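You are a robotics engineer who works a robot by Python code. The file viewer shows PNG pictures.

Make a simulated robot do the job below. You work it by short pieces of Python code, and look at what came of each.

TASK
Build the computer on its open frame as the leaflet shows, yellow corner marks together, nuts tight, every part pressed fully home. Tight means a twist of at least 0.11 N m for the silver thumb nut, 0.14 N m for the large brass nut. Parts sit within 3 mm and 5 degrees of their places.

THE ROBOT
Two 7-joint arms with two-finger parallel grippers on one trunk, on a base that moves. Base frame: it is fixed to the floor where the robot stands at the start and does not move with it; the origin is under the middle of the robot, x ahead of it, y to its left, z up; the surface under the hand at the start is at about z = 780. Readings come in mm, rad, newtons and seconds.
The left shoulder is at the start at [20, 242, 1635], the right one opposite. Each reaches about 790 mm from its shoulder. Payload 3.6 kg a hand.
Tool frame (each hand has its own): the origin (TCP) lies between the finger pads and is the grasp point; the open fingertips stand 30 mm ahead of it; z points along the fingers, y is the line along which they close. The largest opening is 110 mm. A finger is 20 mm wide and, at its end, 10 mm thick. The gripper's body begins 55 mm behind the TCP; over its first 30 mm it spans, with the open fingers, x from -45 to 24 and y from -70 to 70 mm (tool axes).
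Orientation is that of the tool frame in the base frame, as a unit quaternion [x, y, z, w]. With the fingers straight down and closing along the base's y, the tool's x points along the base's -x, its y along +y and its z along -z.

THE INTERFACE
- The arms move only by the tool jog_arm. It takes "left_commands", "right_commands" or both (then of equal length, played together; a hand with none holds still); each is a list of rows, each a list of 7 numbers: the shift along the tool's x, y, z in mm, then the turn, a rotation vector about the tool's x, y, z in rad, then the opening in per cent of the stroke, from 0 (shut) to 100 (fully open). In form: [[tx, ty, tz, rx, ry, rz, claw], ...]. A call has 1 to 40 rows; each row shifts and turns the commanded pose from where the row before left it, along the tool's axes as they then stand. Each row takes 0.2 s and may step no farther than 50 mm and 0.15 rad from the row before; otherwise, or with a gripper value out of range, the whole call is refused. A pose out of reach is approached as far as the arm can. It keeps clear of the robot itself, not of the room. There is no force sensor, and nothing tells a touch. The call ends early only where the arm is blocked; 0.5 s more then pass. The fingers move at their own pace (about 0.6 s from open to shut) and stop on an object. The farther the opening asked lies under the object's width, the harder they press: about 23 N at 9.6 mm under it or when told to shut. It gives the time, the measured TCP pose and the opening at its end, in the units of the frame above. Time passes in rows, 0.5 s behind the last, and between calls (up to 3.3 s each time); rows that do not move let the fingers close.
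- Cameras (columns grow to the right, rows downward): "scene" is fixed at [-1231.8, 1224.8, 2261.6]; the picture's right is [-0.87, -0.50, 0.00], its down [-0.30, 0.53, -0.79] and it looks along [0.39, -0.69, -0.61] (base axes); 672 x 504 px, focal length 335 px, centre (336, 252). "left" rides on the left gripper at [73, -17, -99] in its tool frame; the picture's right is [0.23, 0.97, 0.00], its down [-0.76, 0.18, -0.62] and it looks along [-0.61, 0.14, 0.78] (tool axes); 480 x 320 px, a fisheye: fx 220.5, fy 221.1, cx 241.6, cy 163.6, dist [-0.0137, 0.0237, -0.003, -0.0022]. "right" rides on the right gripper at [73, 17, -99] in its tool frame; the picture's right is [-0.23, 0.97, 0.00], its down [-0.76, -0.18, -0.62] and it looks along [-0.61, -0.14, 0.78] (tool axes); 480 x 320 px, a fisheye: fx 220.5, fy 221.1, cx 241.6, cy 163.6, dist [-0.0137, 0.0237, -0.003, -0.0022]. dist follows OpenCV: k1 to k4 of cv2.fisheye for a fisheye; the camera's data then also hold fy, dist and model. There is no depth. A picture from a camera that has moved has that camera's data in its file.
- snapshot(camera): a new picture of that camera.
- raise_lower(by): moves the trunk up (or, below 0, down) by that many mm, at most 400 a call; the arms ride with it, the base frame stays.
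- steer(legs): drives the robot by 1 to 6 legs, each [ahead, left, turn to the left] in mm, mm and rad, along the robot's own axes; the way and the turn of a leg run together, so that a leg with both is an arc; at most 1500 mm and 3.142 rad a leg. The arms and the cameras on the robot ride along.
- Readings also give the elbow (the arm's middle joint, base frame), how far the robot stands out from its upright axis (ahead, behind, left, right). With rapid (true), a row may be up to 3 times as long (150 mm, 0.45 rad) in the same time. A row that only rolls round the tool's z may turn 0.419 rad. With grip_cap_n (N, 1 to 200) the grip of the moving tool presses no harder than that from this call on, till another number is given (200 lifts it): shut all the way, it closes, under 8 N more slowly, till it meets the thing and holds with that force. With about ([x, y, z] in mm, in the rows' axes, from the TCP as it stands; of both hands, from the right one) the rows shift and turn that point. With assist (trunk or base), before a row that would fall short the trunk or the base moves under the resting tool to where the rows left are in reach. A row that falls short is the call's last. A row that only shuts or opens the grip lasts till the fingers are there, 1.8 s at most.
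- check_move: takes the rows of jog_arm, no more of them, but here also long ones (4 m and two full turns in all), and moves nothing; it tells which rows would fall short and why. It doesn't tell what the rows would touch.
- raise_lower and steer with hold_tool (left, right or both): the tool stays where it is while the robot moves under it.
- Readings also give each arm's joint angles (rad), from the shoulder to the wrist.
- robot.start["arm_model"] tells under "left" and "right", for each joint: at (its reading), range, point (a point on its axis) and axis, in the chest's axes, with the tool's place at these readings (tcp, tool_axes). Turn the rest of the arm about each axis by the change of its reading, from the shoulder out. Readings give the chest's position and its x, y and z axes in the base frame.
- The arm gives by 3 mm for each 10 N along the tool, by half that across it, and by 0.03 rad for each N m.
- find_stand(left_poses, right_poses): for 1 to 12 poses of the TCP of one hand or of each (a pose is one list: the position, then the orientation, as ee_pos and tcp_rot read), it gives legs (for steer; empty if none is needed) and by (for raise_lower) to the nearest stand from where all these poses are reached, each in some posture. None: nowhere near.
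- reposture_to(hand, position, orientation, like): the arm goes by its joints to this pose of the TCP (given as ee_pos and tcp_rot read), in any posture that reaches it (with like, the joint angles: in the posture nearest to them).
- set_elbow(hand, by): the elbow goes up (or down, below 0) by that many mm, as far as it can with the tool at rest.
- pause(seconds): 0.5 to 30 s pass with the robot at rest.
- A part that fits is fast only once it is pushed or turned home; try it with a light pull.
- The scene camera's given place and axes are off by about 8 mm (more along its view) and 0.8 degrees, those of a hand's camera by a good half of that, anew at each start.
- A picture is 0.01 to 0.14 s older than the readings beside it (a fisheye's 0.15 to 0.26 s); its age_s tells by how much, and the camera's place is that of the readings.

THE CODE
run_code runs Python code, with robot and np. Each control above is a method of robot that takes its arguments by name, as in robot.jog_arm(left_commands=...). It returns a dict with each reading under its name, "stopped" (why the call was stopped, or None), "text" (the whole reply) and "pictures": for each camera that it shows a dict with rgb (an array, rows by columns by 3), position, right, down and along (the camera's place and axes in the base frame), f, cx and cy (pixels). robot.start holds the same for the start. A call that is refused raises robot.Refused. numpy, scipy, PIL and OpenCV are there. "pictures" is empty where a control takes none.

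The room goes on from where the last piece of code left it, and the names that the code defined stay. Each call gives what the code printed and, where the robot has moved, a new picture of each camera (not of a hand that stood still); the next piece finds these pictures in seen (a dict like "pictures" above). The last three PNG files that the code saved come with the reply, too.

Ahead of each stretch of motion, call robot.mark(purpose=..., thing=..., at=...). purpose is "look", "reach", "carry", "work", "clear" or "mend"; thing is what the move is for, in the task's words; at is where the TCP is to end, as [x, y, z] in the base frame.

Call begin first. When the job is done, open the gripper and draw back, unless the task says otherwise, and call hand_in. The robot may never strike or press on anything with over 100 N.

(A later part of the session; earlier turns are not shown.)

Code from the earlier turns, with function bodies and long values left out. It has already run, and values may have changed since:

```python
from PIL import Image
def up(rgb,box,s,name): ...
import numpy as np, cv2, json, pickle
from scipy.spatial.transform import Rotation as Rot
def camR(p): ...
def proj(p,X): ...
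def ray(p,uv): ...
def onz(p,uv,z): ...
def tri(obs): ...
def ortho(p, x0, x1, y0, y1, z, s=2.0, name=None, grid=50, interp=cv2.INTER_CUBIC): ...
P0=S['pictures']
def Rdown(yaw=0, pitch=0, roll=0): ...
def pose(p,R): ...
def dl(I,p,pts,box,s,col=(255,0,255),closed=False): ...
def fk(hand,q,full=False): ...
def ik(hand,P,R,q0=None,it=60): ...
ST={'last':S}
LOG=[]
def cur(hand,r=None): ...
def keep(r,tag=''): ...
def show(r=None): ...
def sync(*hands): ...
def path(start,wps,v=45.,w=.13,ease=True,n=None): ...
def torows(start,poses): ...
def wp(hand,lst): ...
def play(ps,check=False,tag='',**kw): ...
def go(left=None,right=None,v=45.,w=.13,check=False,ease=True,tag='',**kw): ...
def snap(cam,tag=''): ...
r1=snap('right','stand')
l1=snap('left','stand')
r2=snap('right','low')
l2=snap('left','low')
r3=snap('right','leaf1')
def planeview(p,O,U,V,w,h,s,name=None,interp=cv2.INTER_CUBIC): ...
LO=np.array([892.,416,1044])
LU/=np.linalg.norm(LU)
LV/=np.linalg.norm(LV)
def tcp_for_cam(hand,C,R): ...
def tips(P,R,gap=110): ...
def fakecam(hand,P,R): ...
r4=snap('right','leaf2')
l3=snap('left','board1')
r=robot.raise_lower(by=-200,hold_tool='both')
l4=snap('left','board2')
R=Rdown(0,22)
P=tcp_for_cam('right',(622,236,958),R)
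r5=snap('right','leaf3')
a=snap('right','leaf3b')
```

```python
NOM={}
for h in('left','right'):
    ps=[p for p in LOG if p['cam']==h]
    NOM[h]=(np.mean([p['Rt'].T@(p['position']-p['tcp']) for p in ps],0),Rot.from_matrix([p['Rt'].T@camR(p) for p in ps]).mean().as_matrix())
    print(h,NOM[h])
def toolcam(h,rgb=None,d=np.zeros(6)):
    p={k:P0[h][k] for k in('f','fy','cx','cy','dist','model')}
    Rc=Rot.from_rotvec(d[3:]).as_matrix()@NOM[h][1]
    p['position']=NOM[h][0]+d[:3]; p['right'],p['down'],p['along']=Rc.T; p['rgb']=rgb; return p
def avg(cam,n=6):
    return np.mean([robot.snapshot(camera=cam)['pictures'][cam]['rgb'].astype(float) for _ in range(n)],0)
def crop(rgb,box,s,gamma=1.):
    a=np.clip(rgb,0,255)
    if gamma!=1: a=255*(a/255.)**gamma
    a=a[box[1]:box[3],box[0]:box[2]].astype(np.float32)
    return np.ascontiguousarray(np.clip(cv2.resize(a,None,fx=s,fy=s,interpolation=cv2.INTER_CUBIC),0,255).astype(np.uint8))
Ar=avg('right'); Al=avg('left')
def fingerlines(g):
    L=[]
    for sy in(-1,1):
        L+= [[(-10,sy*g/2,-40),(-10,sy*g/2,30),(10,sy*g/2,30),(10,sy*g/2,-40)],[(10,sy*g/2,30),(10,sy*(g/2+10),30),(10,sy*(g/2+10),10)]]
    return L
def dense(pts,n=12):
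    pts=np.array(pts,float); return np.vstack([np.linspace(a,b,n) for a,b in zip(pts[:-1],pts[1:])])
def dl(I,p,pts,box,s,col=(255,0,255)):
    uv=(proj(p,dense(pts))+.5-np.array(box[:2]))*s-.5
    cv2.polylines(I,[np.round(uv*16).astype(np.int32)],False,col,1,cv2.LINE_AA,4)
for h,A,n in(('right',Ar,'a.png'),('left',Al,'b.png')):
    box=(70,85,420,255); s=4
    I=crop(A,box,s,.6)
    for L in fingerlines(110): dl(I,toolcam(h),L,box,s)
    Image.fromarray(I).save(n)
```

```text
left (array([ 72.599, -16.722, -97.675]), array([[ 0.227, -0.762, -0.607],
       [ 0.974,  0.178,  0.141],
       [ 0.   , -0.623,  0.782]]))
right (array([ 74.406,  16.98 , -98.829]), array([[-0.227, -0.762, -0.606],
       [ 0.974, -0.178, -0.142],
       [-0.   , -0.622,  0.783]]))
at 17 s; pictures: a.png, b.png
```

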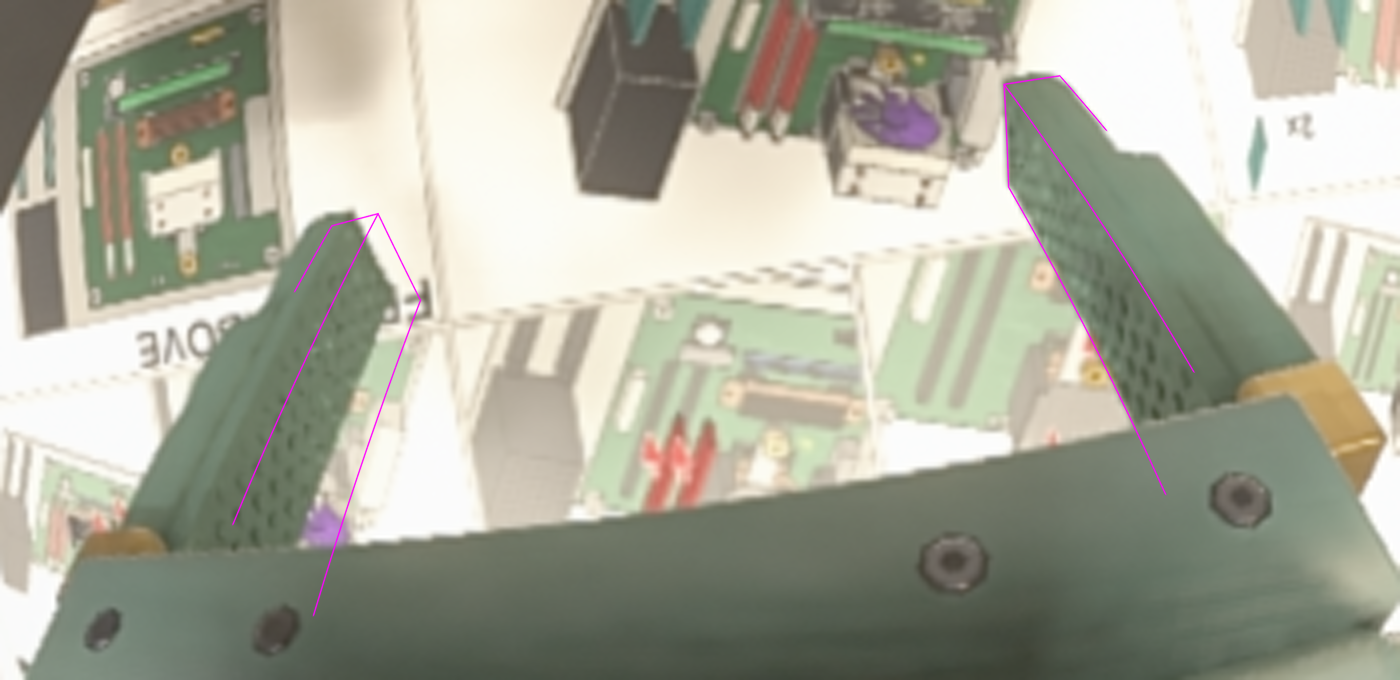

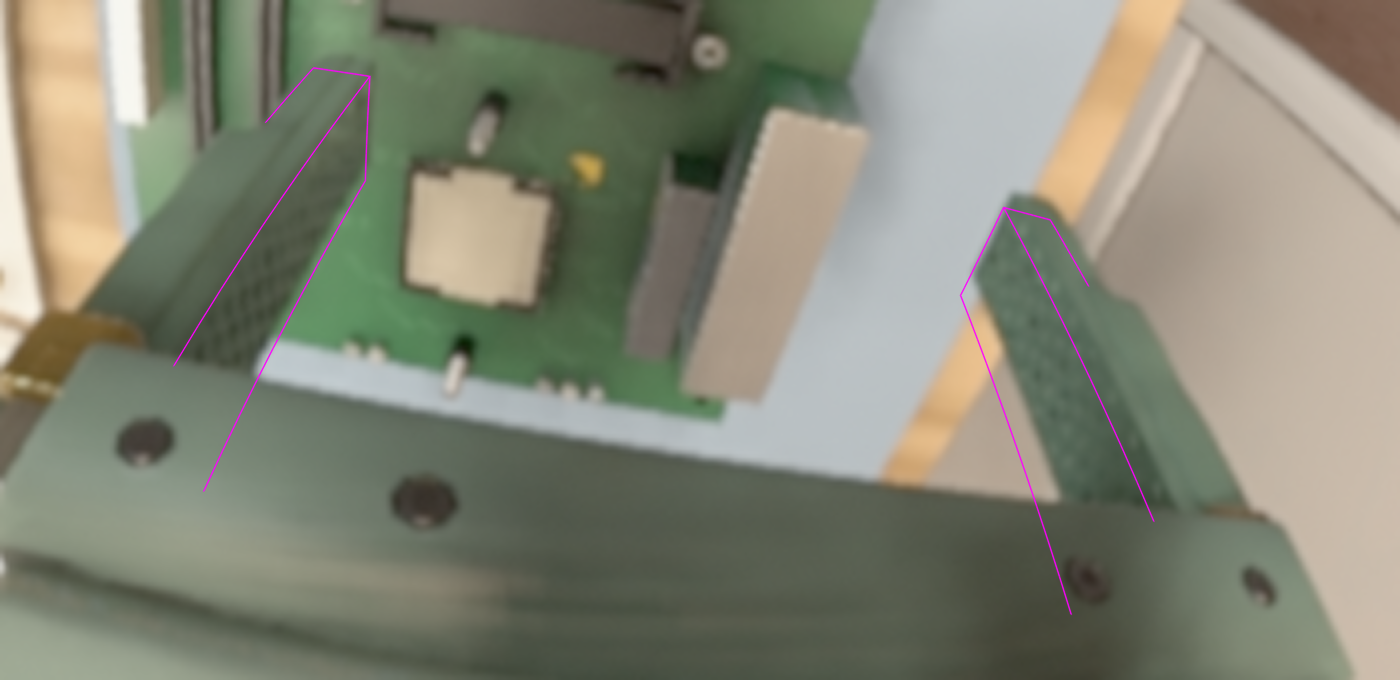

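```python
CAL={'left':np.zeros(6),'right':np.zeros(6)}
def toolpose(p):
    # fuse TCP reading and the given camera pose
    o,Rc=NOM[p['cam']]
    Rw=camR(p)@Rc.T; U,_,Vt=np.linalg.svd(Rw); Rw=U@Vt
    Rf=Rot.from_matrix([Rw,p['Rt']]).mean(weights=[.7,.3]).as_matrix()
    Pc=p['position']-Rf@o
    return .5*Pc+.5*p['tcp'],Rf
def C(p,d=None,e=None):
    """calibrated camera of picture p"""
    h=p['cam']; d=CAL[h] if d is None else d
    if 'tp' not in p: p['tp']=toolpose(p)
    P,R=p['tp']
    if e is None: e=p.get('e')
    if e is not None: P=P+e[:3]; R=Rot.from_rotvec(e[3:]).as_matrix()@R
    q={k:p[k] for k in('f','fy','cx','cy','dist','model','rgb')}
    Rw=R@Rot.from_rotvec(d[3:]).as_matrix()@NOM[h][1]
    q['position']=P+R@(NOM[h][0]+d[:3]); q['right'],q['down'],q['along']=Rw.T
    return q
def gmask(p,margin=7):
    h=p['cam']; tc=toolcam(h,None,CAL[h]); m=np.zeros((320,480),np.uint8); g=p['gap']
    def hull(xs,ys,zs):
        pts=np.array([(x,y,z) for x in xs for y in np.linspace(ys[0],ys[1],9) for z in np.linspace(zs[0],zs[1],5)],float)
        uv=proj(tc,pts); cv2.fillConvexPoly(m,cv2.convexHull(np.round(uv).astype(np.int32)),1)
    for s in(-1,1):
        hull((-11,11),(s*g/2,s*(g/2+11)),(0,31)); hull((-11,11),(s*g/2,s*(g/2+19)),(-55,8))
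    if h=='right': poly=[(60,265),(88,216),(160,218),(240,208),(320,195),(380,180),(405,172),(425,235),(480,260),(480,320),(0,320),(0,290)]
    else: poly=[(50,200),(75,160),(95,168),(170,185),(260,200),(330,208),(390,210),(412,258),(480,300),(480,320),(0,320),(0,260)]
    cv2.fillPoly(m,[np.array(poly)],1)
    yy,xx=np.mgrid[:320,:480]; m[np.hypot(xx-241,yy-163)>248]=1
    m=cv2.dilate(m,np.ones((2*margin+1,2*margin+1),np.uint8)); m[:3]=1; m[:,:3]=1; m[:,-3:]=1
    return m
def rect(p,O,U,V,w,h,s):
    a=(np.arange(int(w*s))+.5)/s; b=(np.arange(int(h*s))+.5)/s
    A,B=np.meshgrid(a,b); X=np.array(O,float)+A[...,None]*np.array(U,float)+B[...,None]*np.array(V,float)
    c=C(p); uv=proj(c,X).astype(np.float32)
    im=cv2.remap(p['rgb'].astype(np.float32),uv[...,0],uv[...,1],cv2.INTER_CUBIC)
    m=cv2.remap(gmask(p),uv[...,0],uv[...,1],cv2.INTER_NEAREST,borderValue=1)
    return im,m,c
def matchplane(ps,O,U,V,w,h,s=1.5,half=12,search=9,blur=1.6,nmax=120,thr=.85,mind=10):
    O,U,V=[np.array(a,float) for a in(O,U,V)]
    Rs=[rect(p,O,U,V,w,h,s) for p in ps]
    G=[cv2.GaussianBlur(r[0],(0,0),blur*s) for r in Rs]
    hw=int(half*s); sr=int(search*s); tracks=[]; used=np.zeros(G[0].shape[:2],np.uint8)
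    for i,p in enumerate(ps):
        ok=(cv2.dilate(Rs[i][1],np.ones((2*hw+1,2*hw+1),np.uint8))==0)&(used==0)
        ok[:hw+sr+1]=0;ok[-hw-sr-1:]=0;ok[:,:hw+sr+1]=0;ok[:,-hw-sr-1:]=0
        pts=cv2.goodFeaturesToTrack(G[i].mean(2).astype(np.float32),nmax,.04,mind*s,mask=ok.astype(np.uint8),blockSize=int(7*s))
        if pts is None: continue
        for x,y in pts[:,0].astype(int):
            T=G[i][y-hw:y+hw+1,x-hw:x+hw+1]
            tr=[(p['id'],proj(Rs[i][2],O+(x+.5)/s*U+(y+.5)/s*V))]
            for j,q in enumerate(ps):
                if j==i or Rs[j][1][y-hw-2:y+hw+3,x-hw-2:x+hw+3].any(): continue
                res=cv2.matchTemplate(G[j][y-hw-sr:y+hw+sr+1,x-hw-sr:x+hw+sr+1],T,cv2.TM_CCOEFF_NORMED)
                _,mx,_,(a,b)=cv2.minMaxLoc(res)
                if mx<thr or min(a,b)<1 or max(a,b)>2*sr-1: continue
                n=res[b-1:b+2,a-1:a+2]; gx=(n[1,2]-n[1,0])/2; gy=(n[2,1]-n[0,1])/2
                H=np.array([[n[1,2]-2*n[1,1]+n[1,0],(n[2,2]-n[2,0]-n[0,2]+n[0,0])/4],[0,n[2,1]-2*n[1,1]+n[0,1]]]);H[1,0]=H[0,1]
                ev=np.linalg.eigvalsh(-H)
                if ev[0]<.12*ev[1]: continue
                dd=-np.linalg.solve(H,[gx,gy])
                if np.abs(dd).max()>1: continue
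                tr.append((q['id'],proj(Rs[j][2],O+(x+a-sr+dd[0]+.5)/s*U+(y+b-sr+dd[1]+.5)/s*V)))
            if len(tr)>1:
                tracks.append(dict(obs=tr,X=O+(x+.5)/s*U+(y+.5)/s*V,sig=.5)); cv2.circle(used,(int(x),int(y)),int(mind*s*.8),1,-1)
    return tracks
TR={}
TR['leaf']=matchplane([r3,r4,r5,r1,l1,l2,l4],LO-10*LU-10*LV,LU,LV,460,330)
print(len(TR['leaf']),np.bincount([o[0] for t in TR['leaf'] for o in t['obs']]))
ids=[LOG[i] for i in(4,2,0,1,3,5,9)]
TR['table']=matchplane(ids,(900,830,782),(0,-1,0),(-1,0,0),1250,560,s=1.,half=14,search=10,blur=2.,nmax=150,thr=.88,mind=14)
print(len(TR['table']),np.bincount([o[0] for t in TR['table'] for o in t['obs']]))
TR['board0']=matchplane([l4,l3,l2,l1,r1,LOG[1]],(720,740,801),(0,-1,0),(-1,0,0),300,300,s=1.5,half=9,search=8,blur=1.5,thr=.85,mind=8)
print(len(TR['board0']),np.bincount([o[0] for t in TR['board0'] for o in t['obs']]))
```

```text
99 [ 0  0 36 20  0  4 92 28  0  2 40]
138 [28 65 75 59 50 53  0  0  0  5]
104 [ 0 41 36 64  0 59  0  0 66 61]
at 17 s; pictures: none, as the robot has not moved
```

```python
from scipy.sparse import lil_matrix
def BA(tracks,extra=None,nextra=0,x_extra=None,fixcal=False,verbose=True,sp=.55,sr=.0015,store=True,calprior=None):
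    pid=sorted({o[0] for t in tracks for o in t['obs']}); pi={k:i for i,k in enumerate(pid)}
    nP,nT=len(pid),len(tracks)
    ob={k:([],[],[]) for k in pid}
    for ti,t in enumerate(tracks):
        for k,uv in t['obs']: ob[k][0].append(ti); ob[k][1].append(uv); ob[k][2].append(t.get('sig',.5))
    ob={k:tuple(np.array(a) for a in v) for k,v in ob.items()}
    sc6=np.array([1,1,1,.003,.003,.003])
    o1=12; o2=o1+6*nP; o3=o2+3*nT
    x0=np.r_[CAL['left']/sc6,CAL['right']/sc6,np.concatenate([LOG[k].get('e',np.zeros(6))/sc6 for k in pid]),np.concatenate([t['X'] for t in tracks]),x_extra if nextra else []]
    c0=x0[:12].copy()
    def rob(r): 
        n=np.linalg.norm(r,axis=1,keepdims=True)+1e-9; return r*np.sqrt(4*np.log1p(n*n/4))/n
    def f(x,raw=False):
        cal={'left':x[:6]*sc6,'right':x[6:12]*sc6}; X=x[o2:o3].reshape(-1,3); out=[]
        for k in pid:
            e=x[o1+6*pi[k]:o1+6*pi[k]+6]*sc6; p=LOG[k]
            r=(proj(C(p,cal[p['cam']],e),X[ob[k][0]])-ob[k][1])
            out.append(r if raw else rob(r/ob[k][2][:,None]).ravel())
        if raw: return out
        out.append((x[o1:o2].reshape(-1,6)*sc6/np.array([sp]*3+[sr]*3)).ravel())
        if fixcal: out.append((x[:12]-c0)*(100 if fixcal is True else fixcal))
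        else: out.append(x[:12]*np.tile(sc6/np.array([3,3,3,.006,.006,.006]),2))
        if extra: out.append(extra(cal,x[o3:],X))
        return np.concatenate(out)
    m=len(f(x0)); J=lil_matrix((m,len(x0)),dtype=int); r=0
    for k in pid:
        c=0 if LOG[k]['cam']=='left' else 6
        for ti in ob[k][0]:
            J[r:r+2,c:c+6]=1; J[r:r+2,o1+6*pi[k]:o1+6*pi[k]+6]=1; J[r:r+2,o2+3*ti:o2+3*ti+3]=1; r+=2
    for i in range(6*nP): J[r+i,o1+i]=1
    r+=6*nP
    for i in range(12): J[r+i,i]=1
    r+=12
    if extra:
        J[r:,:12]=1; J[r:,o3:]=1
        for ti,t in enumerate(tracks):
            if t.get('con'): J[r:,o2+3*ti:o2+3*ti+3]=1
    from scipy.optimize._numdiff import approx_derivative,group_columns
    from scipy.sparse.linalg import spsolve,splu
    import scipy.sparse as sps
    grp=group_columns(J); x=x0.copy(); lam=1e-3; r0_=f(x)
    for it in range(25):
        Jm=approx_derivative(f,x,method='2-point',abs_step=1e-4,sparsity=(J,grp),f0=r0_).tocsc()
        H=(Jm.T@Jm).tocsc(); g=Jm.T@r0_
        for _ in range(8):
            dx=-spsolve(H+lam*sps.identity(len(x),format='csc'),g); r1_=f(x+dx)
            if r1_@r1_<r0_@r0_: break
            lam*=10
        else: break
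        gain=r0_@r0_-r1_@r1_; x+=dx; r0_=r1_; lam=max(lam/10,1e-5)
        if gain<.02: break
    lu=splu((H+1e-6*sps.identity(len(x))).tocsc()); E=np.zeros((len(x),12)); E[:12]=np.eye(12); sd=np.sqrt(np.diag(lu.solve(E)[:12]))*np.tile(sc6,2)
    raw=f(x,True)
    if verbose:
        print('it',it,'cost',r0_@r0_,'n',m-len(x))
        for h,c in(('left',0),('right',6)): print(h,x[c:c+3].round(2),np.degrees(x[c+3:c+6]*.003).round(2),'sd',sd[c:c+3].round(2),np.degrees(sd[c+3:c+6]).round(2))
        if verbose>1:
            for k,rr in zip(pid,raw):
                e=x[o1+6*pi[k]:o1+6*pi[k]+6]*sc6; print(k,LOG[k]['cam'],LOG[k]['tag'],len(rr),'med',np.median(np.linalg.norm(rr,axis=1)).round(2),e[:3].round(2),np.degrees(e[3:]).round(2))
    if store:
        if not fixcal: CAL['left']=x[:6]*sc6; CAL['right']=x[6:12]*sc6
        for k in pid: LOG[k]['e']=x[o1+6*pi[k]:o1+6*pi[k]+6]*sc6
        for ti,t in enumerate(tracks): t['X']=x[o2+3*ti:o2+3*ti+3].copy()
    return x[o3:]
def alltr(): return [t for v in TR.values() for t in v]
import time; t0=time.time()
BA(alltr(),verbose=2); print(time.time()-t0)
for k,v in TR.items(): print(k,np.median([t['X'][2] for t in v]))
for h,A,n in(('right',Ar,'a.png'),('left',Al,'b.png')):
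    box=(70,85,420,255); s=4
    I=crop(A,box,s,.6)
    for L in fingerlines(110): dl(I,toolcam(h,None,CAL[h]),L,box,s)
    Image.fromarray(I).save(n)
```

```text
it 24 cost 532.1583150846143 n 745
left [-1.24 -1.38 -3.22] [-0.24  0.24  0.28] sd [1.71 2.17 1.21] [0.1  0.15 0.09]
right [-0.41  0.91  1.24] [ 0.06  0.05 -0.3 ] sd [1.35 2.16 1.11] [0.11 0.14 0.09]
0 right start 28 med 0.16 [-0.07  0.04 -0.04] [-0.01  0.01  0.03]
1 left start 106 med 0.23 [-0.44  0.06  0.56] [0.   0.02 0.04]
2 right stand 147 med 0.17 [-0.24 -0.65 -0.32] [-0.02 -0.03  0.05]
3 left stand 143 med 0.2 [ 0.24 -0.21  0.52] [ 0.03 -0.03 -0.05]
4 right low 50 med 0.14 [0.1  0.75 0.25] [ 0.06 -0.01  0.04]
5 left low 116 med 0.17 [ 0.63  1.14 -0.24] [-0.01 -0.03  0.01]
6 right leaf1 92 med 0.11 [-0.73  0.05 -0.49] [ 0.12  0.07 -0.18]
7 right leaf2 28 med 0.09 [ 0.49 -0.07  0.36] [ 0.   -0.02  0.  ]
8 left board1 66 med 0.17 [-0.12 -2.22 -0.18] [-0.07  0.04 -0.08]
9 left board2 68 med 0.17 [-0.29  1.19 -0.53] [0.07 0.02 0.05]
10 right leaf3 40 med 0.13 [ 0.45 -0.1   0.15] [-0.05 -0.02  0.1 ]
3.4905455112457275
leaf 866.1515484714525
table 793.0912354243717
board0 805.0891437495977
at 17 s; pictures: a.png, b.png
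```

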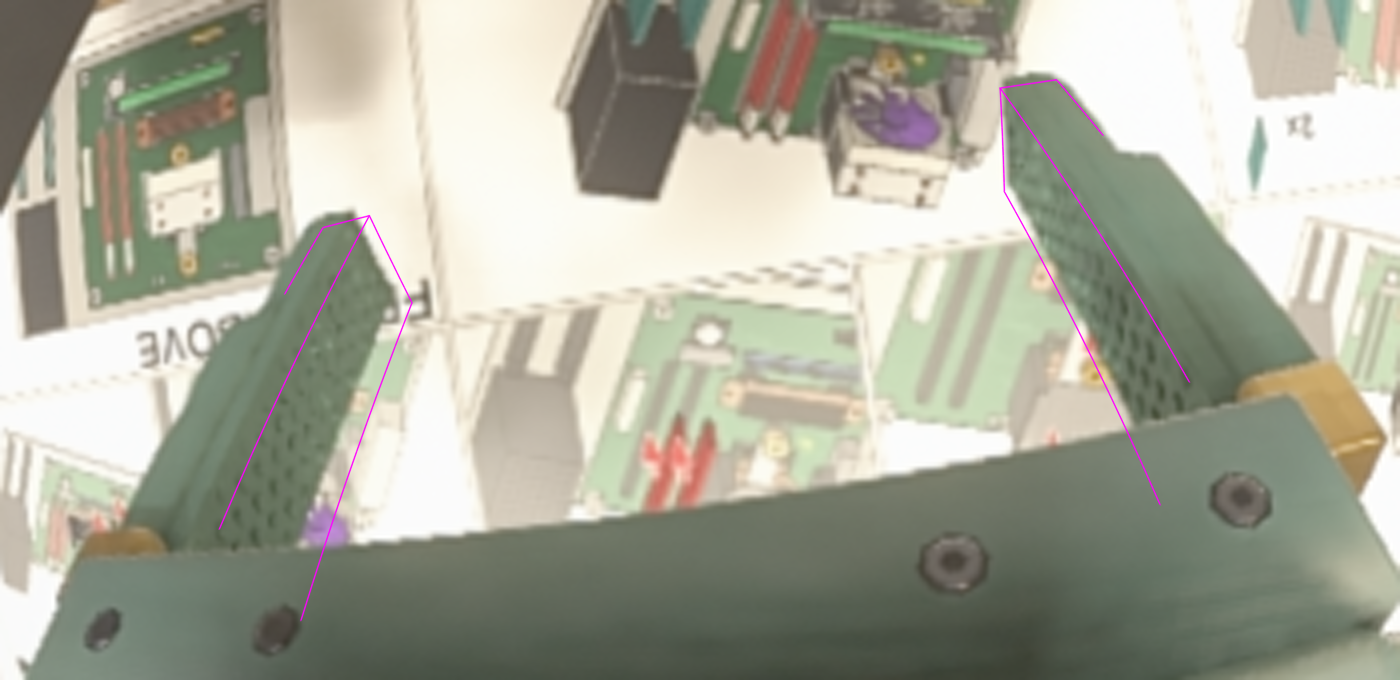

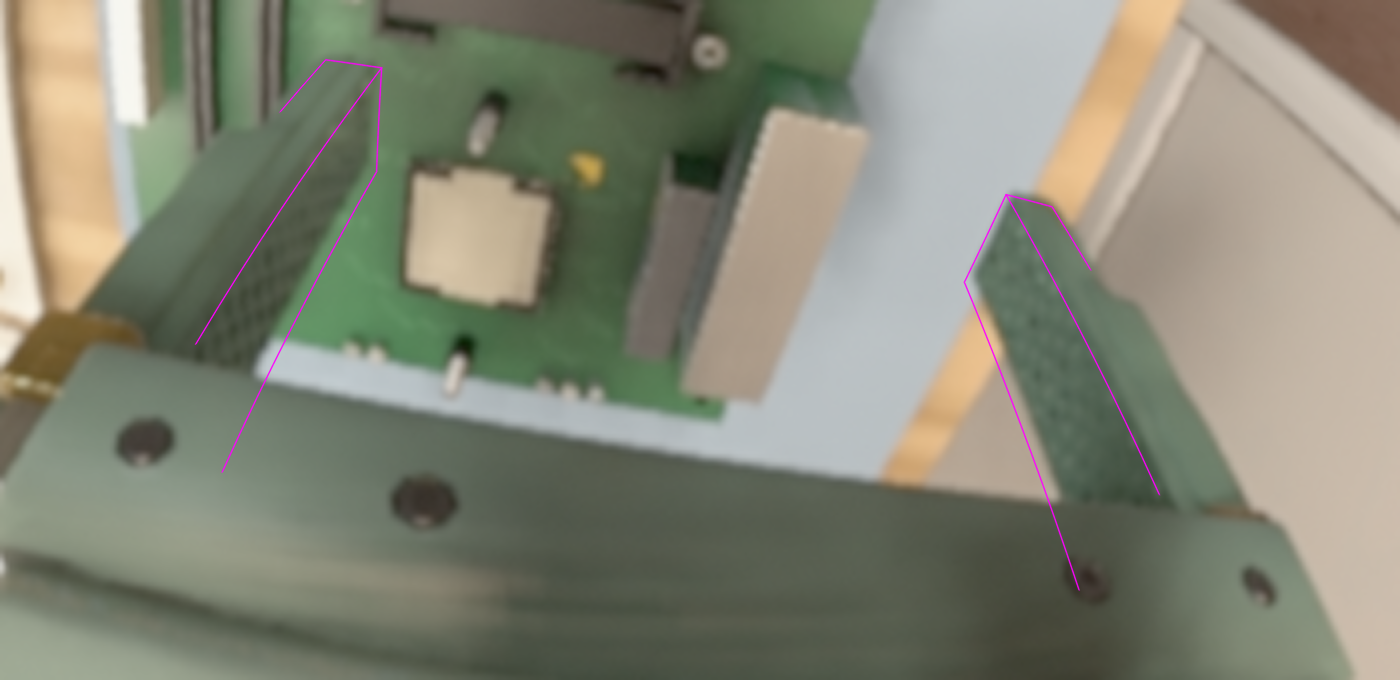

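```python
def shift(a,b,box):
    A=a[box[1]:box[3],box[0]:box[2]].astype(np.float32).mean(2); B=b[box[1]:box[3],box[0]:box[2]].astype(np.float32).mean(2)
    w=np.eye(2,3,dtype=np.float32)
    _,w=cv2.findTransformECC(A,B,w,cv2.MOTION_TRANSLATION,(3,100,1e-5),None,3); return w[:,2]
print('r5 vs rest',shift(r5['rgb'],Ar,(180,50,310,180)),'l4 vs rest',shift(l4['rgb'],Al,(170,20,300,170)),'l3',shift(l3['rgb'],Al,(170,20,300,170)))
print(l3['tcp'],l4['tcp'],l3['position'],l4['position'],l3['age_s'])
def blob(A,uv,r,dark=True):
    g=A.astype(float)[...,1]; u,v=uv
    for _ in range(3):
        yy,xx=np.mgrid[:320,:480]; d=np.hypot(xx-u,yy-v)
        ring=(d>r+1.5)&(d<r+4); M=np.c_[xx[ring],yy[ring],np.ones(ring.sum())]
        gg=g-A[...,0]  # green excess
        co=np.linalg.lstsq(M,gg[ring],rcond=None)[0]; bg=co[0]*xx+co[1]*yy+co[2]
        w=np.clip((bg-gg)/bg,0.25,.75)-.25; w[d>r+1.5]=0
        u,v=(w*xx).sum()/w.sum(),(w*yy).sum()/w.sum()
    return np.array([u,v])
def frombox(c,box=(70,85),s=4): return (np.array(c,float)+.5)/s-.5+np.array(box[:2])
SCR={'right':[blob(Ar,frombox(c),r) for c,r in zip([(102,628),(276,630),(953,563),(1240,499)],(6,7,9,8))],
     'left':[blob(Al,frombox(c),r) for c,r in zip([(145,441),(424,501),(1087,579),(1258,586)],(8,9,7,6))]}
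print(SCR)
for h in SCR:
    tc=toolcam(h,None,CAL[h])
    print(h,[ (tc['position']+ray(tc,uv)*(24-tc['position'][0])/ray(tc,uv)[0]).round(1) for uv in SCR[h]])
I=np.hstack([crop(Ar,(135,125,185,175),12,.7),crop(Ar,(305,95,355,145),12,.7)])
J=np.hstack([crop(l1['rgb'],(135,90,185,140),12,.7),crop(Al,(300,120,350,170),12,.7)])
Image.fromarray(np.vstack([I,J])).save('a.png')
```

```text
r5 vs rest [0.003 0.001] l4 vs rest [-0.137  0.402] l3 [-2.412 -0.651]
[535.1 652.6 930.9] [536.7 652.2 931.9] [ 462.7  638.9 1028.8] [ 462.5  637.  1028.3] 0.217
{'right': [array([ 95.262, 241.915]), array([138.505, 242.156]), array([307.824, 225.462]), array([379.609, 209.509])], 'left': [array([105.778, 195.101]), array([175.629, 210.019]), array([341.39 , 229.895]), array([384.449, 231.288])]}
right [array([ 24. , -49.4, -64.2]), array([ 24. , -27.8, -64.2]), array([ 24. ,  24.5, -64.5]), array([ 24. ,  46. , -64.6])]
left [array([ 24. , -46.2, -64.5]), array([ 24. , -25.2, -64.4]), array([ 24. ,  25.6, -64.5]), array([ 24. ,  46.5, -64.5])]
at 17 s; pictures: a.png
```

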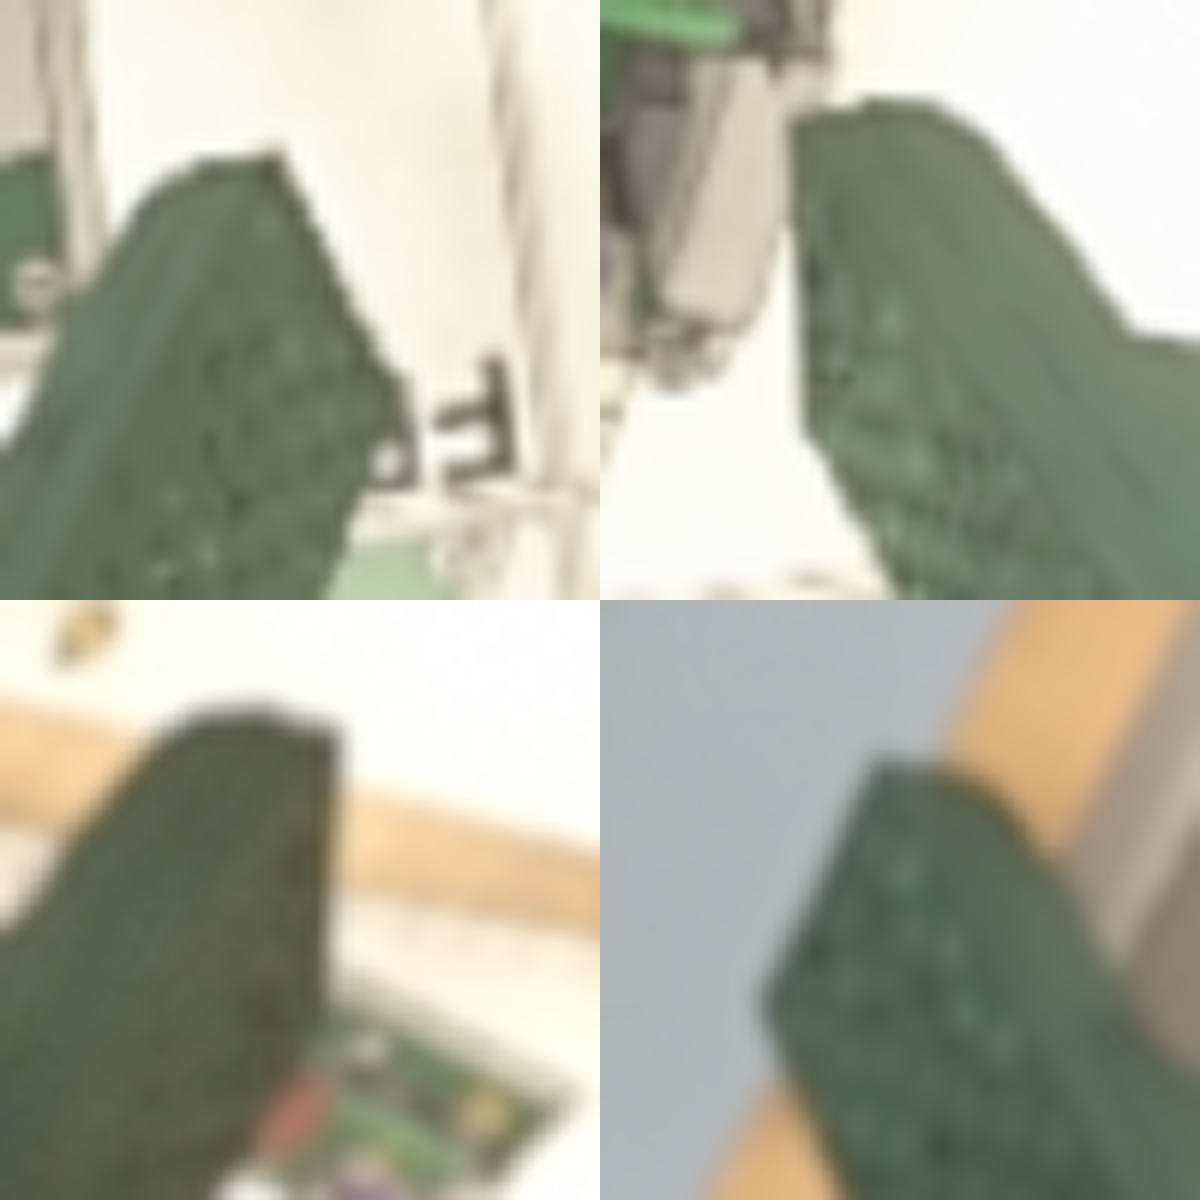

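```python
for nm,box in[('board',(170,20,300,170)),('board near',(110,5,300,70)),('frame',(20,20,80,170)),('table corner',(330,5,420,70)),('skirting',(380,70,470,160)),('leaflet',(10,160,50,250)),('gripper',(90,190,200,240))]:
    print(nm,shift(l3['rgb'],l4['rgb'],box))
print(np.degrees(Rot.from_matrix(camR(l4)@camR(l3).T).as_rotvec()), np.degrees(Rot.from_matrix(l4['Rt']@l3['Rt'].T).as_rotvec()))
a=snap('left','board3'); print(a['position'],a['tcp'],np.degrees(Rot.from_matrix(camR(a)@camR(l4).T).as_rotvec()))
```

```text
board [-2.285 -1.037]
board near [-0.443 -0.048]
frame [-1.672  0.202]
table corner [-1.73  -1.844]
skirting [-0.252 -0.502]
leaflet [-1.529 -0.478]
gripper [1.004 0.304]
[ 0.202 -0.106 -0.03 ] [ 0.342 -0.12  -0.229]
[ 462.4  636.8 1027.8] [536.9 652.  930.7] [-0.064  0.056  0.007]
at 17 s; pictures: none, as the robot has not moved
```

```python
def hp(a):
    g=np.log(a.astype(np.float32).mean(2)+8); return cv2.GaussianBlur(g,(0,0),.8)-cv2.GaussianBlur(g,(0,0),3)
def shift(a,b,box):
    A=hp(a)[box[1]:box[3],box[0]:box[2]]; B=hp(b)[box[1]:box[3],box[0]:box[2]]
    w=np.eye(2,3,dtype=np.float32)
    _,w=cv2.findTransformECC(A,B,w,cv2.MOTION_TRANSLATION,(3,100,1e-5),None,1); return w[:,2]
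for nm,box in[('board',(170,20,300,170)),('board near',(110,5,300,70)),('frame',(20,20,80,170)),('table corner',(330,5,420,70)),('skirting',(380,70,470,160)),('leaflet',(10,160,50,250)),('gripper',(90,190,200,240))]:
    print(nm,shift(l3['rgb'],l4['rgb'],box))
Image.fromarray(np.vstack([crop(l3['rgb'],(0,0,480,200),3),crop(l4['rgb'],(0,0,480,200),3)])).save('a.png')
```

```text
board [-2.838 -1.311]
board near [-2.921 -1.21 ]
frame [-1.568  1.847]
table corner [-1.8   -1.796]
skirting [-0.463 -0.709]
leaflet [-1.325 -0.53 ]
gripper [-0.119 -0.071]
at 17 s; pictures: a.png
```

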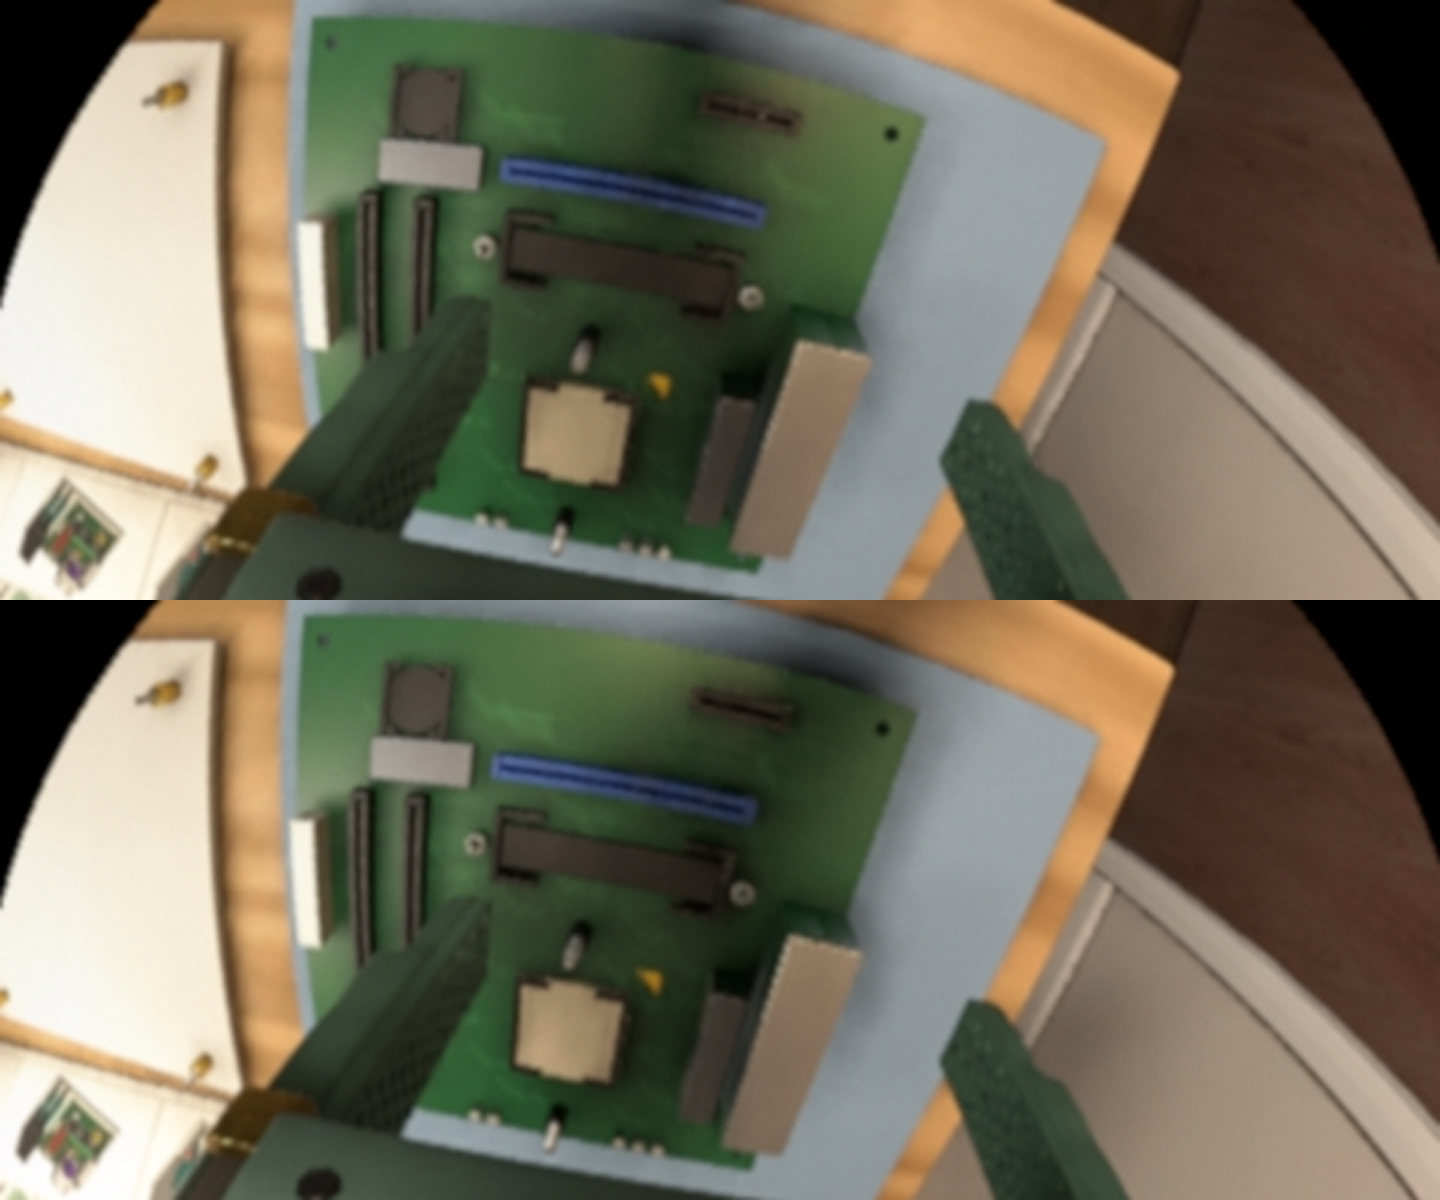

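```python
def snap(cam,tag='',n=5):
    prev=None
    for i in range(12):
        r=robot.snapshot(camera=cam); p=dict(r['pictures'][cam])
        if prev is not None and i>=2:
            try: s_=np.abs(shift(prev['rgb'],p['rgb'],(170,5,310,170))).max()
            except Exception: s_=0
            if s_<.12: break
        prev=p
    fr=[p['rgb'].astype(float)]+[robot.snapshot(camera=cam)['pictures'][cam]['rgb'].astype(float) for _ in range(n-1)]
    p['rgb']=np.clip(np.mean(fr,0)+.5,0,255).astype(np.uint8)
    if cam!='scene':
        rr=ST['last']
        p['cam']=cam; p['tcp'],p['Rt']=cur(cam,rr); p['gap']=rr[cam+'_finger_gap']; p['tag']=tag; p['id']=len(LOG); LOG.append(p)
    return p
TIP={'right':[((1,-1),(158.04,137.2)),((-1,-1),(168.3,157.0)),((1,1),(320.4,104.7)),((-1,1),(321.5,130.8))],
     'left':[((1,-1),(163.0,100.2)),((-1,-1),(161.6,125.8)),((1,1),(322.5,132.5)),((-1,1),(312.9,152.9))]}
def gripres(cal,x,X):
    sx,sz,a,b,dl_,tz,hw=x[:7]; out=[]
    for h in('left','right'):
        tc=toolcam(h,None,cal[h])
        out.append((proj(tc,np.array([(sx,y,sz) for y in(-b,-a,a,b)]))-np.array(SCR[h])).ravel()/.35)
        out.append((proj(tc,np.array([(s[0]*hw,s[1]*(55+dl_),tz) for s,_ in TIP[h]]))-np.array([u for _,u in TIP[h]])).ravel()/.5)
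    out.append([(sx-24)/1.5,(dl_-1)/1.5,(tz-30)/.4,(hw-10)/.4])
    return np.concatenate(out)
for v in TR.values():
    for t in v: t['obs']=[o for o in t['obs'] if o[0]!=l3['id']]
for k in TR: TR[k]=[t for t in TR[k] if len(t['obs'])>1]
GX=BA(alltr(),gripres,7,[24,-64.5,25.5,46.5,1.5,30,10],verbose=2); print(GX); print(gripres(CAL,GX,None).round(1))
```

```text
it 6 cost 447.0255585693719 n 668
left [-1.58 -1.51 -4.03] [-0.25  0.11  0.18] sd [0.41 0.24 0.87] [0.06 0.11 0.06]
right [-1.96  1.72  1.08] [ 0.14 -0.02 -0.44] sd [0.42 0.24 0.84] [0.06 0.12 0.06]
0 right start 28 med 0.15 [ 0.08 -0.05  0.06] [-0.01 -0.02  0.  ]
1 left start 106 med 0.22 [-0.2   0.21  0.19] [-0.01 -0.    0.04]
2 right stand 142 med 0.18 [-0.41 -0.86  0.09] [ 0.03 -0.01  0.02]
3 left stand 143 med 0.17 [ 0.14 -0.33  0.03] [-0.01  0.01 -0.03]
4 right low 50 med 0.14 [0.07 0.6  0.4 ] [ 0.07 -0.01  0.01]
5 left low 116 med 0.15 [ 0.73  0.97 -0.34] [-0.03 -0.03  0.02]
6 right leaf1 92 med 0.11 [-0.73  0.17 -0.73] [ 0.14  0.07 -0.18]
7 right leaf2 28 med 0.08 [0.57 0.1  0.43] [ 0.01 -0.03  0.  ]
9 left board2 47 med 0.18 [-0.43 -0.52 -0.5 ] [0.01 0.05 0.02]
10 right leaf3 40 med 0.12 [ 0.18 -0.3   0.37] [-0.06 -0.02  0.08]
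[ 24.119 -65.795  25.184  45.912   1.625  29.975   9.658]
[-0.3 -0.2 -0.2  0.3  0.2 -0.2  0.1  0.1  0.1 -0.2  0.5 -1.4  0.3  0.6 -0.8  1.8  0.2  0.4  0.1  0.5 -0.2 -0.2 -0.4 -0.5  0.4 -0.2  0.7  2.4  0.3 -0.4  0.
 -2.2  0.1  0.4 -0.1 -0.9]
at 17 s; pictures: none, as the robot has not moved
```

```python
l5=snap('left','board4')
def patches(pts,ps,half=14,s=8,name='a.png',gamma=.8,raw=False,marks=None):
    """rows: points, cols: pictures; ortho patch at the point's z, +x up, +y left; ticks each 5 mm"""
    rows=[]
    for X in pts:
        row=[]
        for p in ps:
            c=C(p) if 'cam' in p else p
            I=ortho(c,X[0]-half,X[0]+half,X[1]-half,X[1]+half,X[2],s,None,0)
            I=np.ascontiguousarray((255*(I/255.)**gamma).astype(np.uint8))
            n=I.shape[0]; m=n//2
            for k in range(-(int(half)//5),int(half)//5+1):
                o=int(m+k*5*s); L=10 if k else 22
                for a,b in(((o,0),(o,L)),((0,o),(L,o)),((o,n-1),(o,n-L)),((n-1,o),(n-L,o))): cv2.line(I,a,b,(255,0,255),1)
            cv2.drawMarker(I,(m,m),(255,0,255),cv2.MARKER_CROSS,7,1)
            cv2.putText(I,str(p.get('id','')),(3,n-14),0,.4,(255,255,0),1)
            I[-1]=0;I[:,-1]=0
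            row.append(I)
        rows.append(np.hstack(row))
    Image.fromarray(np.vstack(rows)).save(name)
print([t['X'].round(1) for t in TR['board0']][:30])
patches([(468,493,802),(477,690,802),(669,484,802),(678,681,802)],[l5,l2,l1,r1,LOG[1]],name='a.png')
patches([(459,207,798),(482,402,798),(660,184,798),(682,380,798)],[r2,l2,l5,r5,r1,l1],name='b.png')
```

```text
[array([638.9, 580.4, 807.9]), array([509.1, 554.1, 808.5]), array([604.8, 619.1, 808.2]), array([520.6, 553.6, 809.1]), array([528.3, 515.4, 803. ]), array([641.2, 617.8, 808.1]), array([596.3, 633.6, 804.5]), array([518.2, 518.5, 809.1]), array([507.7, 519.5, 809.7]), array([529.5, 537.5, 803.6]), array([590.8, 628.3, 803.3]), array([596.2, 593.4, 810. ]), array([600.8, 612. , 808.1]), array([541. , 558.6, 812.2]), array([527. , 528.2, 805.1]), array([512.2, 568.2, 811.9]), array([536.2, 564.5, 810.7]), array([514.6, 654.5, 811.7]), array([482.4, 632.5, 801.6]), array([502.7, 547.3, 802.7]), array([474.2, 700.5, 805. ]), array([531.1, 568.4, 804. ]), array([601.4, 582.7, 810.4]), array([547.7, 660.2, 809.9]), array([502.2, 520.4, 808.5]), array([483.6, 662.5, 806.6]), array([528.5, 541.8, 803. ]), array([502.3, 552.8, 808.2]), array([481.5, 523. , 805.8]), array([589.3, 492.6, 814.6])]
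at 17 s; pictures: a.png, b.png
```

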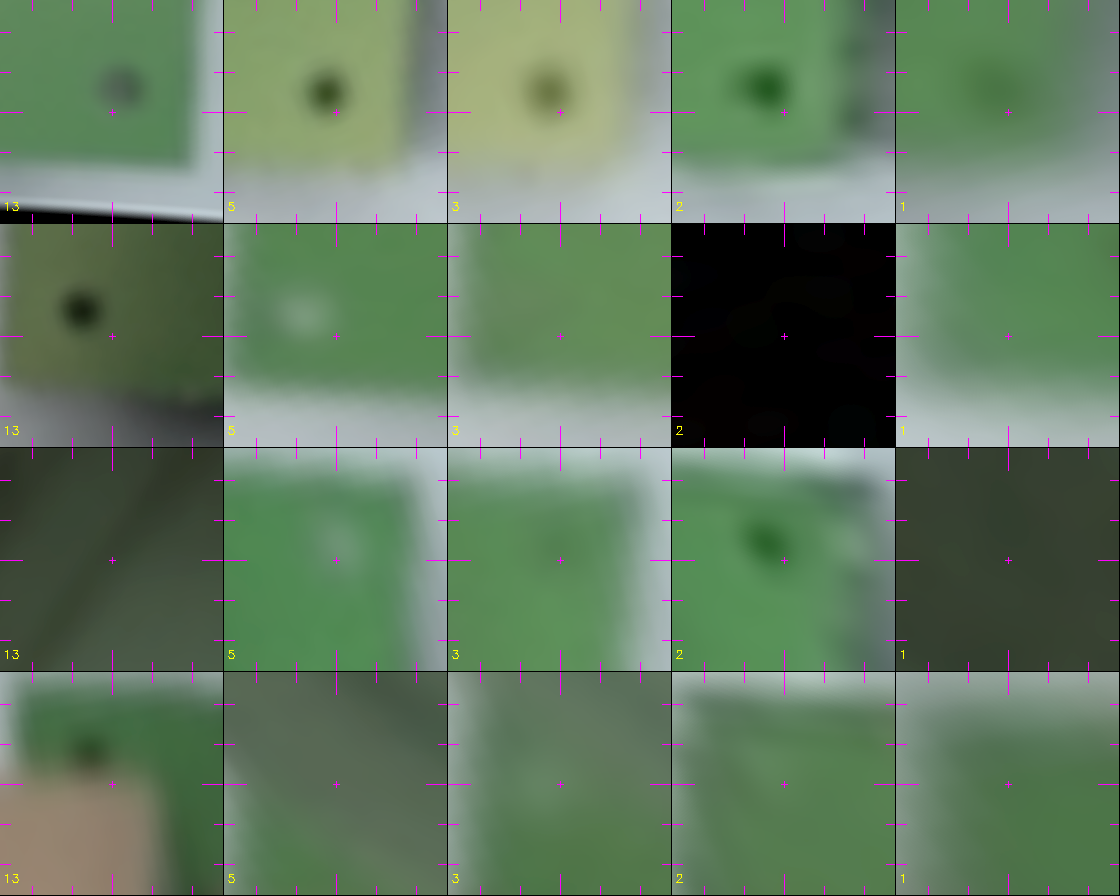

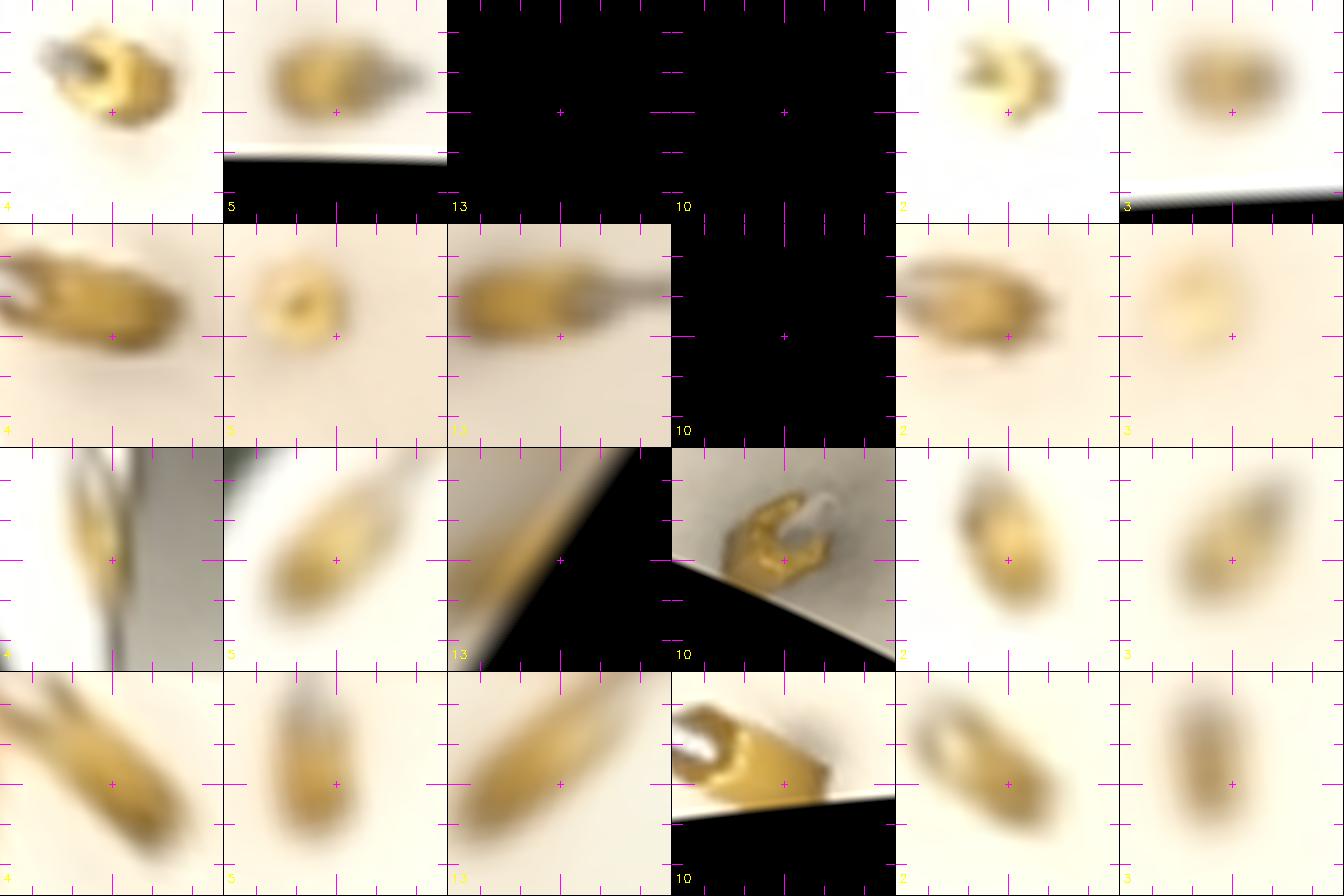

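```python
def fake(h,P,R,gap=110.):
    p={k:P0[h][k] for k in('f','fy','cx','cy','dist','model')}; p.update(cam=h,tp=(np.array(P,float),R),gap=gap,rgb=None); return p
MASK={h:gmask(fake(h,(0,0,0),np.eye(3)),9) for h in('left','right')}
def vis(h,P,R,pts,m=None):
    m=MASK[h] if m is None else m
    uv=np.round(proj(C(fake(h,P,R)),np.array(pts,float))).astype(int)
    ok=(uv[:,0]>5)&(uv[:,0]<474)&(uv[:,1]>8)&(uv[:,1]<315)
    return np.array([o and not m[v,u] for o,(u,v) in zip(ok,uv)])
studs=np.array([(463,209,798),(486,406,798),(662,185,798),(685,383,798.)])
pts=np.vstack([studs,studs+[0,0,14]])
res=[]
for yaw in(0,15,30,45,60,90):
  for pit in(-10,0,10):
    best=None
    for x in range(480,660,15):
      for y in range(160,340,20):
        for z in range(900,1040,15):
          R=Rdown(yaw,pit)
          if vis('right',(x,y,z),R,pts).all():
            d=np.linalg.norm(studs-C(fake('right',(x,y,z),R))['position'],axis=1)
            if best is None or d.max()<best[0]: best=(d.max().round(),d.min().round(),yaw,pit,x,y,z)
            break
    print(best)
```

```text
(np.float64(324.0), np.float64(272.0), 0, -10, 570, 300, 945)
(np.float64(329.0), np.float64(246.0), 0, 0, 540, 300, 930)
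(np.float64(321.0), np.float64(211.0), 0, 10, 525, 300, 900)
(np.float64(354.0), np.float64(295.0), 15, -10, 570, 260, 975)
(np.float64(362.0), np.float64(265.0), 15, 0, 540, 260, 960)
(np.float64(365.0), np.float64(225.0), 15, 10, 510, 260, 930)
(np.float64(384.0), np.float64(322.0), 30, -10, 570, 260, 1005)
(np.float64(397.0), np.float64(290.0), 30, 0, 540, 240, 990)
(np.float64(380.0), np.float64(265.0), 30, 10, 495, 320, 960)
(np.float64(401.0), np.float64(338.0), 45, -10, 585, 240, 1020)
(np.float64(377.0), np.float64(272.0), 45, 0, 495, 320, 960)
(np.float64(387.0), np.float64(242.0), 45, 10, 480, 300, 945)
(np.float64(374.0), np.float64(295.0), 60, -10, 510, 320, 975)
(np.float64(388.0), np.float64(261.0), 60, 0, 495, 280, 960)
(np.float64(391.0), np.float64(221.0), 60, 10, 480, 260, 930)
(np.float64(320.0), np.float64(273.0), 90, -10, 570, 300, 945)
(np.float64(330.0), np.float64(247.0), 90, 0, 570, 260, 930)
(np.float64(325.0), np.float64(213.0), 90, 10, 570, 240, 900)
at 17 s; pictures: none, as the robot has not moved
```

```python
def orthos(ps,x0,x1,y0,y1,z,s,name='a.png',grid=10,gamma=.8,lines=None,stack='h',lab=2):
    out=[]
    for p in ps:
        c=C(p) if 'cam' in p else p
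        I=ortho(c,x0,x1,y0,y1,z,s,None,0); I=np.ascontiguousarray((255*(I/255.)**gamma).astype(np.uint8))
        if lines:
            for L in lines:
                L=np.array(L,float)
                if L.shape[1]==3: L=c['position']+(L-c['position'])*((z-c['position'][2])/(L[:,2]-c['position'][2]))[:,None]
                uv=np.c_[(y1-L[:,1])*s-.5,(x1-L[:,0])*s-.5]
                cv2.polylines(I,[np.round(uv*16).astype(np.int32)],False,(0,255,255),1,cv2.LINE_AA,4)
        if grid:
            xs=np.arange(np.ceil(x0/grid)*grid,x1,grid); ys=np.arange(np.ceil(y0/grid)*grid,y1,grid)
            for x in xs:
                r=int(round((x1-x)*s-.5)); cv2.line(I,(0,r),(6,r),(255,0,255),1)
                if round(x/grid)%lab==0: cv2.putText(I,f'{x:.0f}',(8,r+4),0,.38,(255,0,255),1)
                for y in ys:
                    cc=int(round((y1-y)*s-.5)); cv2.drawMarker(I,(cc,r),(255,0,255),cv2.MARKER_CROSS,3,1)
            for y in ys:
                cc=int(round((y1-y)*s-.5)); cv2.line(I,(cc,0),(cc,6),(255,0,255),1)
                if round(y/grid)%lab==0: cv2.putText(I,f'{y:.0f}',(cc-12,17),0,.38,(255,0,255),1)
        cv2.putText(I,str(p.get('id','')),(I.shape[1]-30,I.shape[0]-6),0,.45,(255,255,0),1)
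        I[-1]=0;I[:,-1]=0; out.append(I)
    im=np.hstack(out) if stack=='h' else np.vstack(out)
    if name: Image.fromarray(im).save(name)
    return im
orthos([l5,l2,l1],535,665,630,715,835,5.5,'a.png')
orthos([l5,l2,l1],535,665,630,715,823,5.5,'b.png')
```

```text
at 17 s; pictures: a.png, b.png
```

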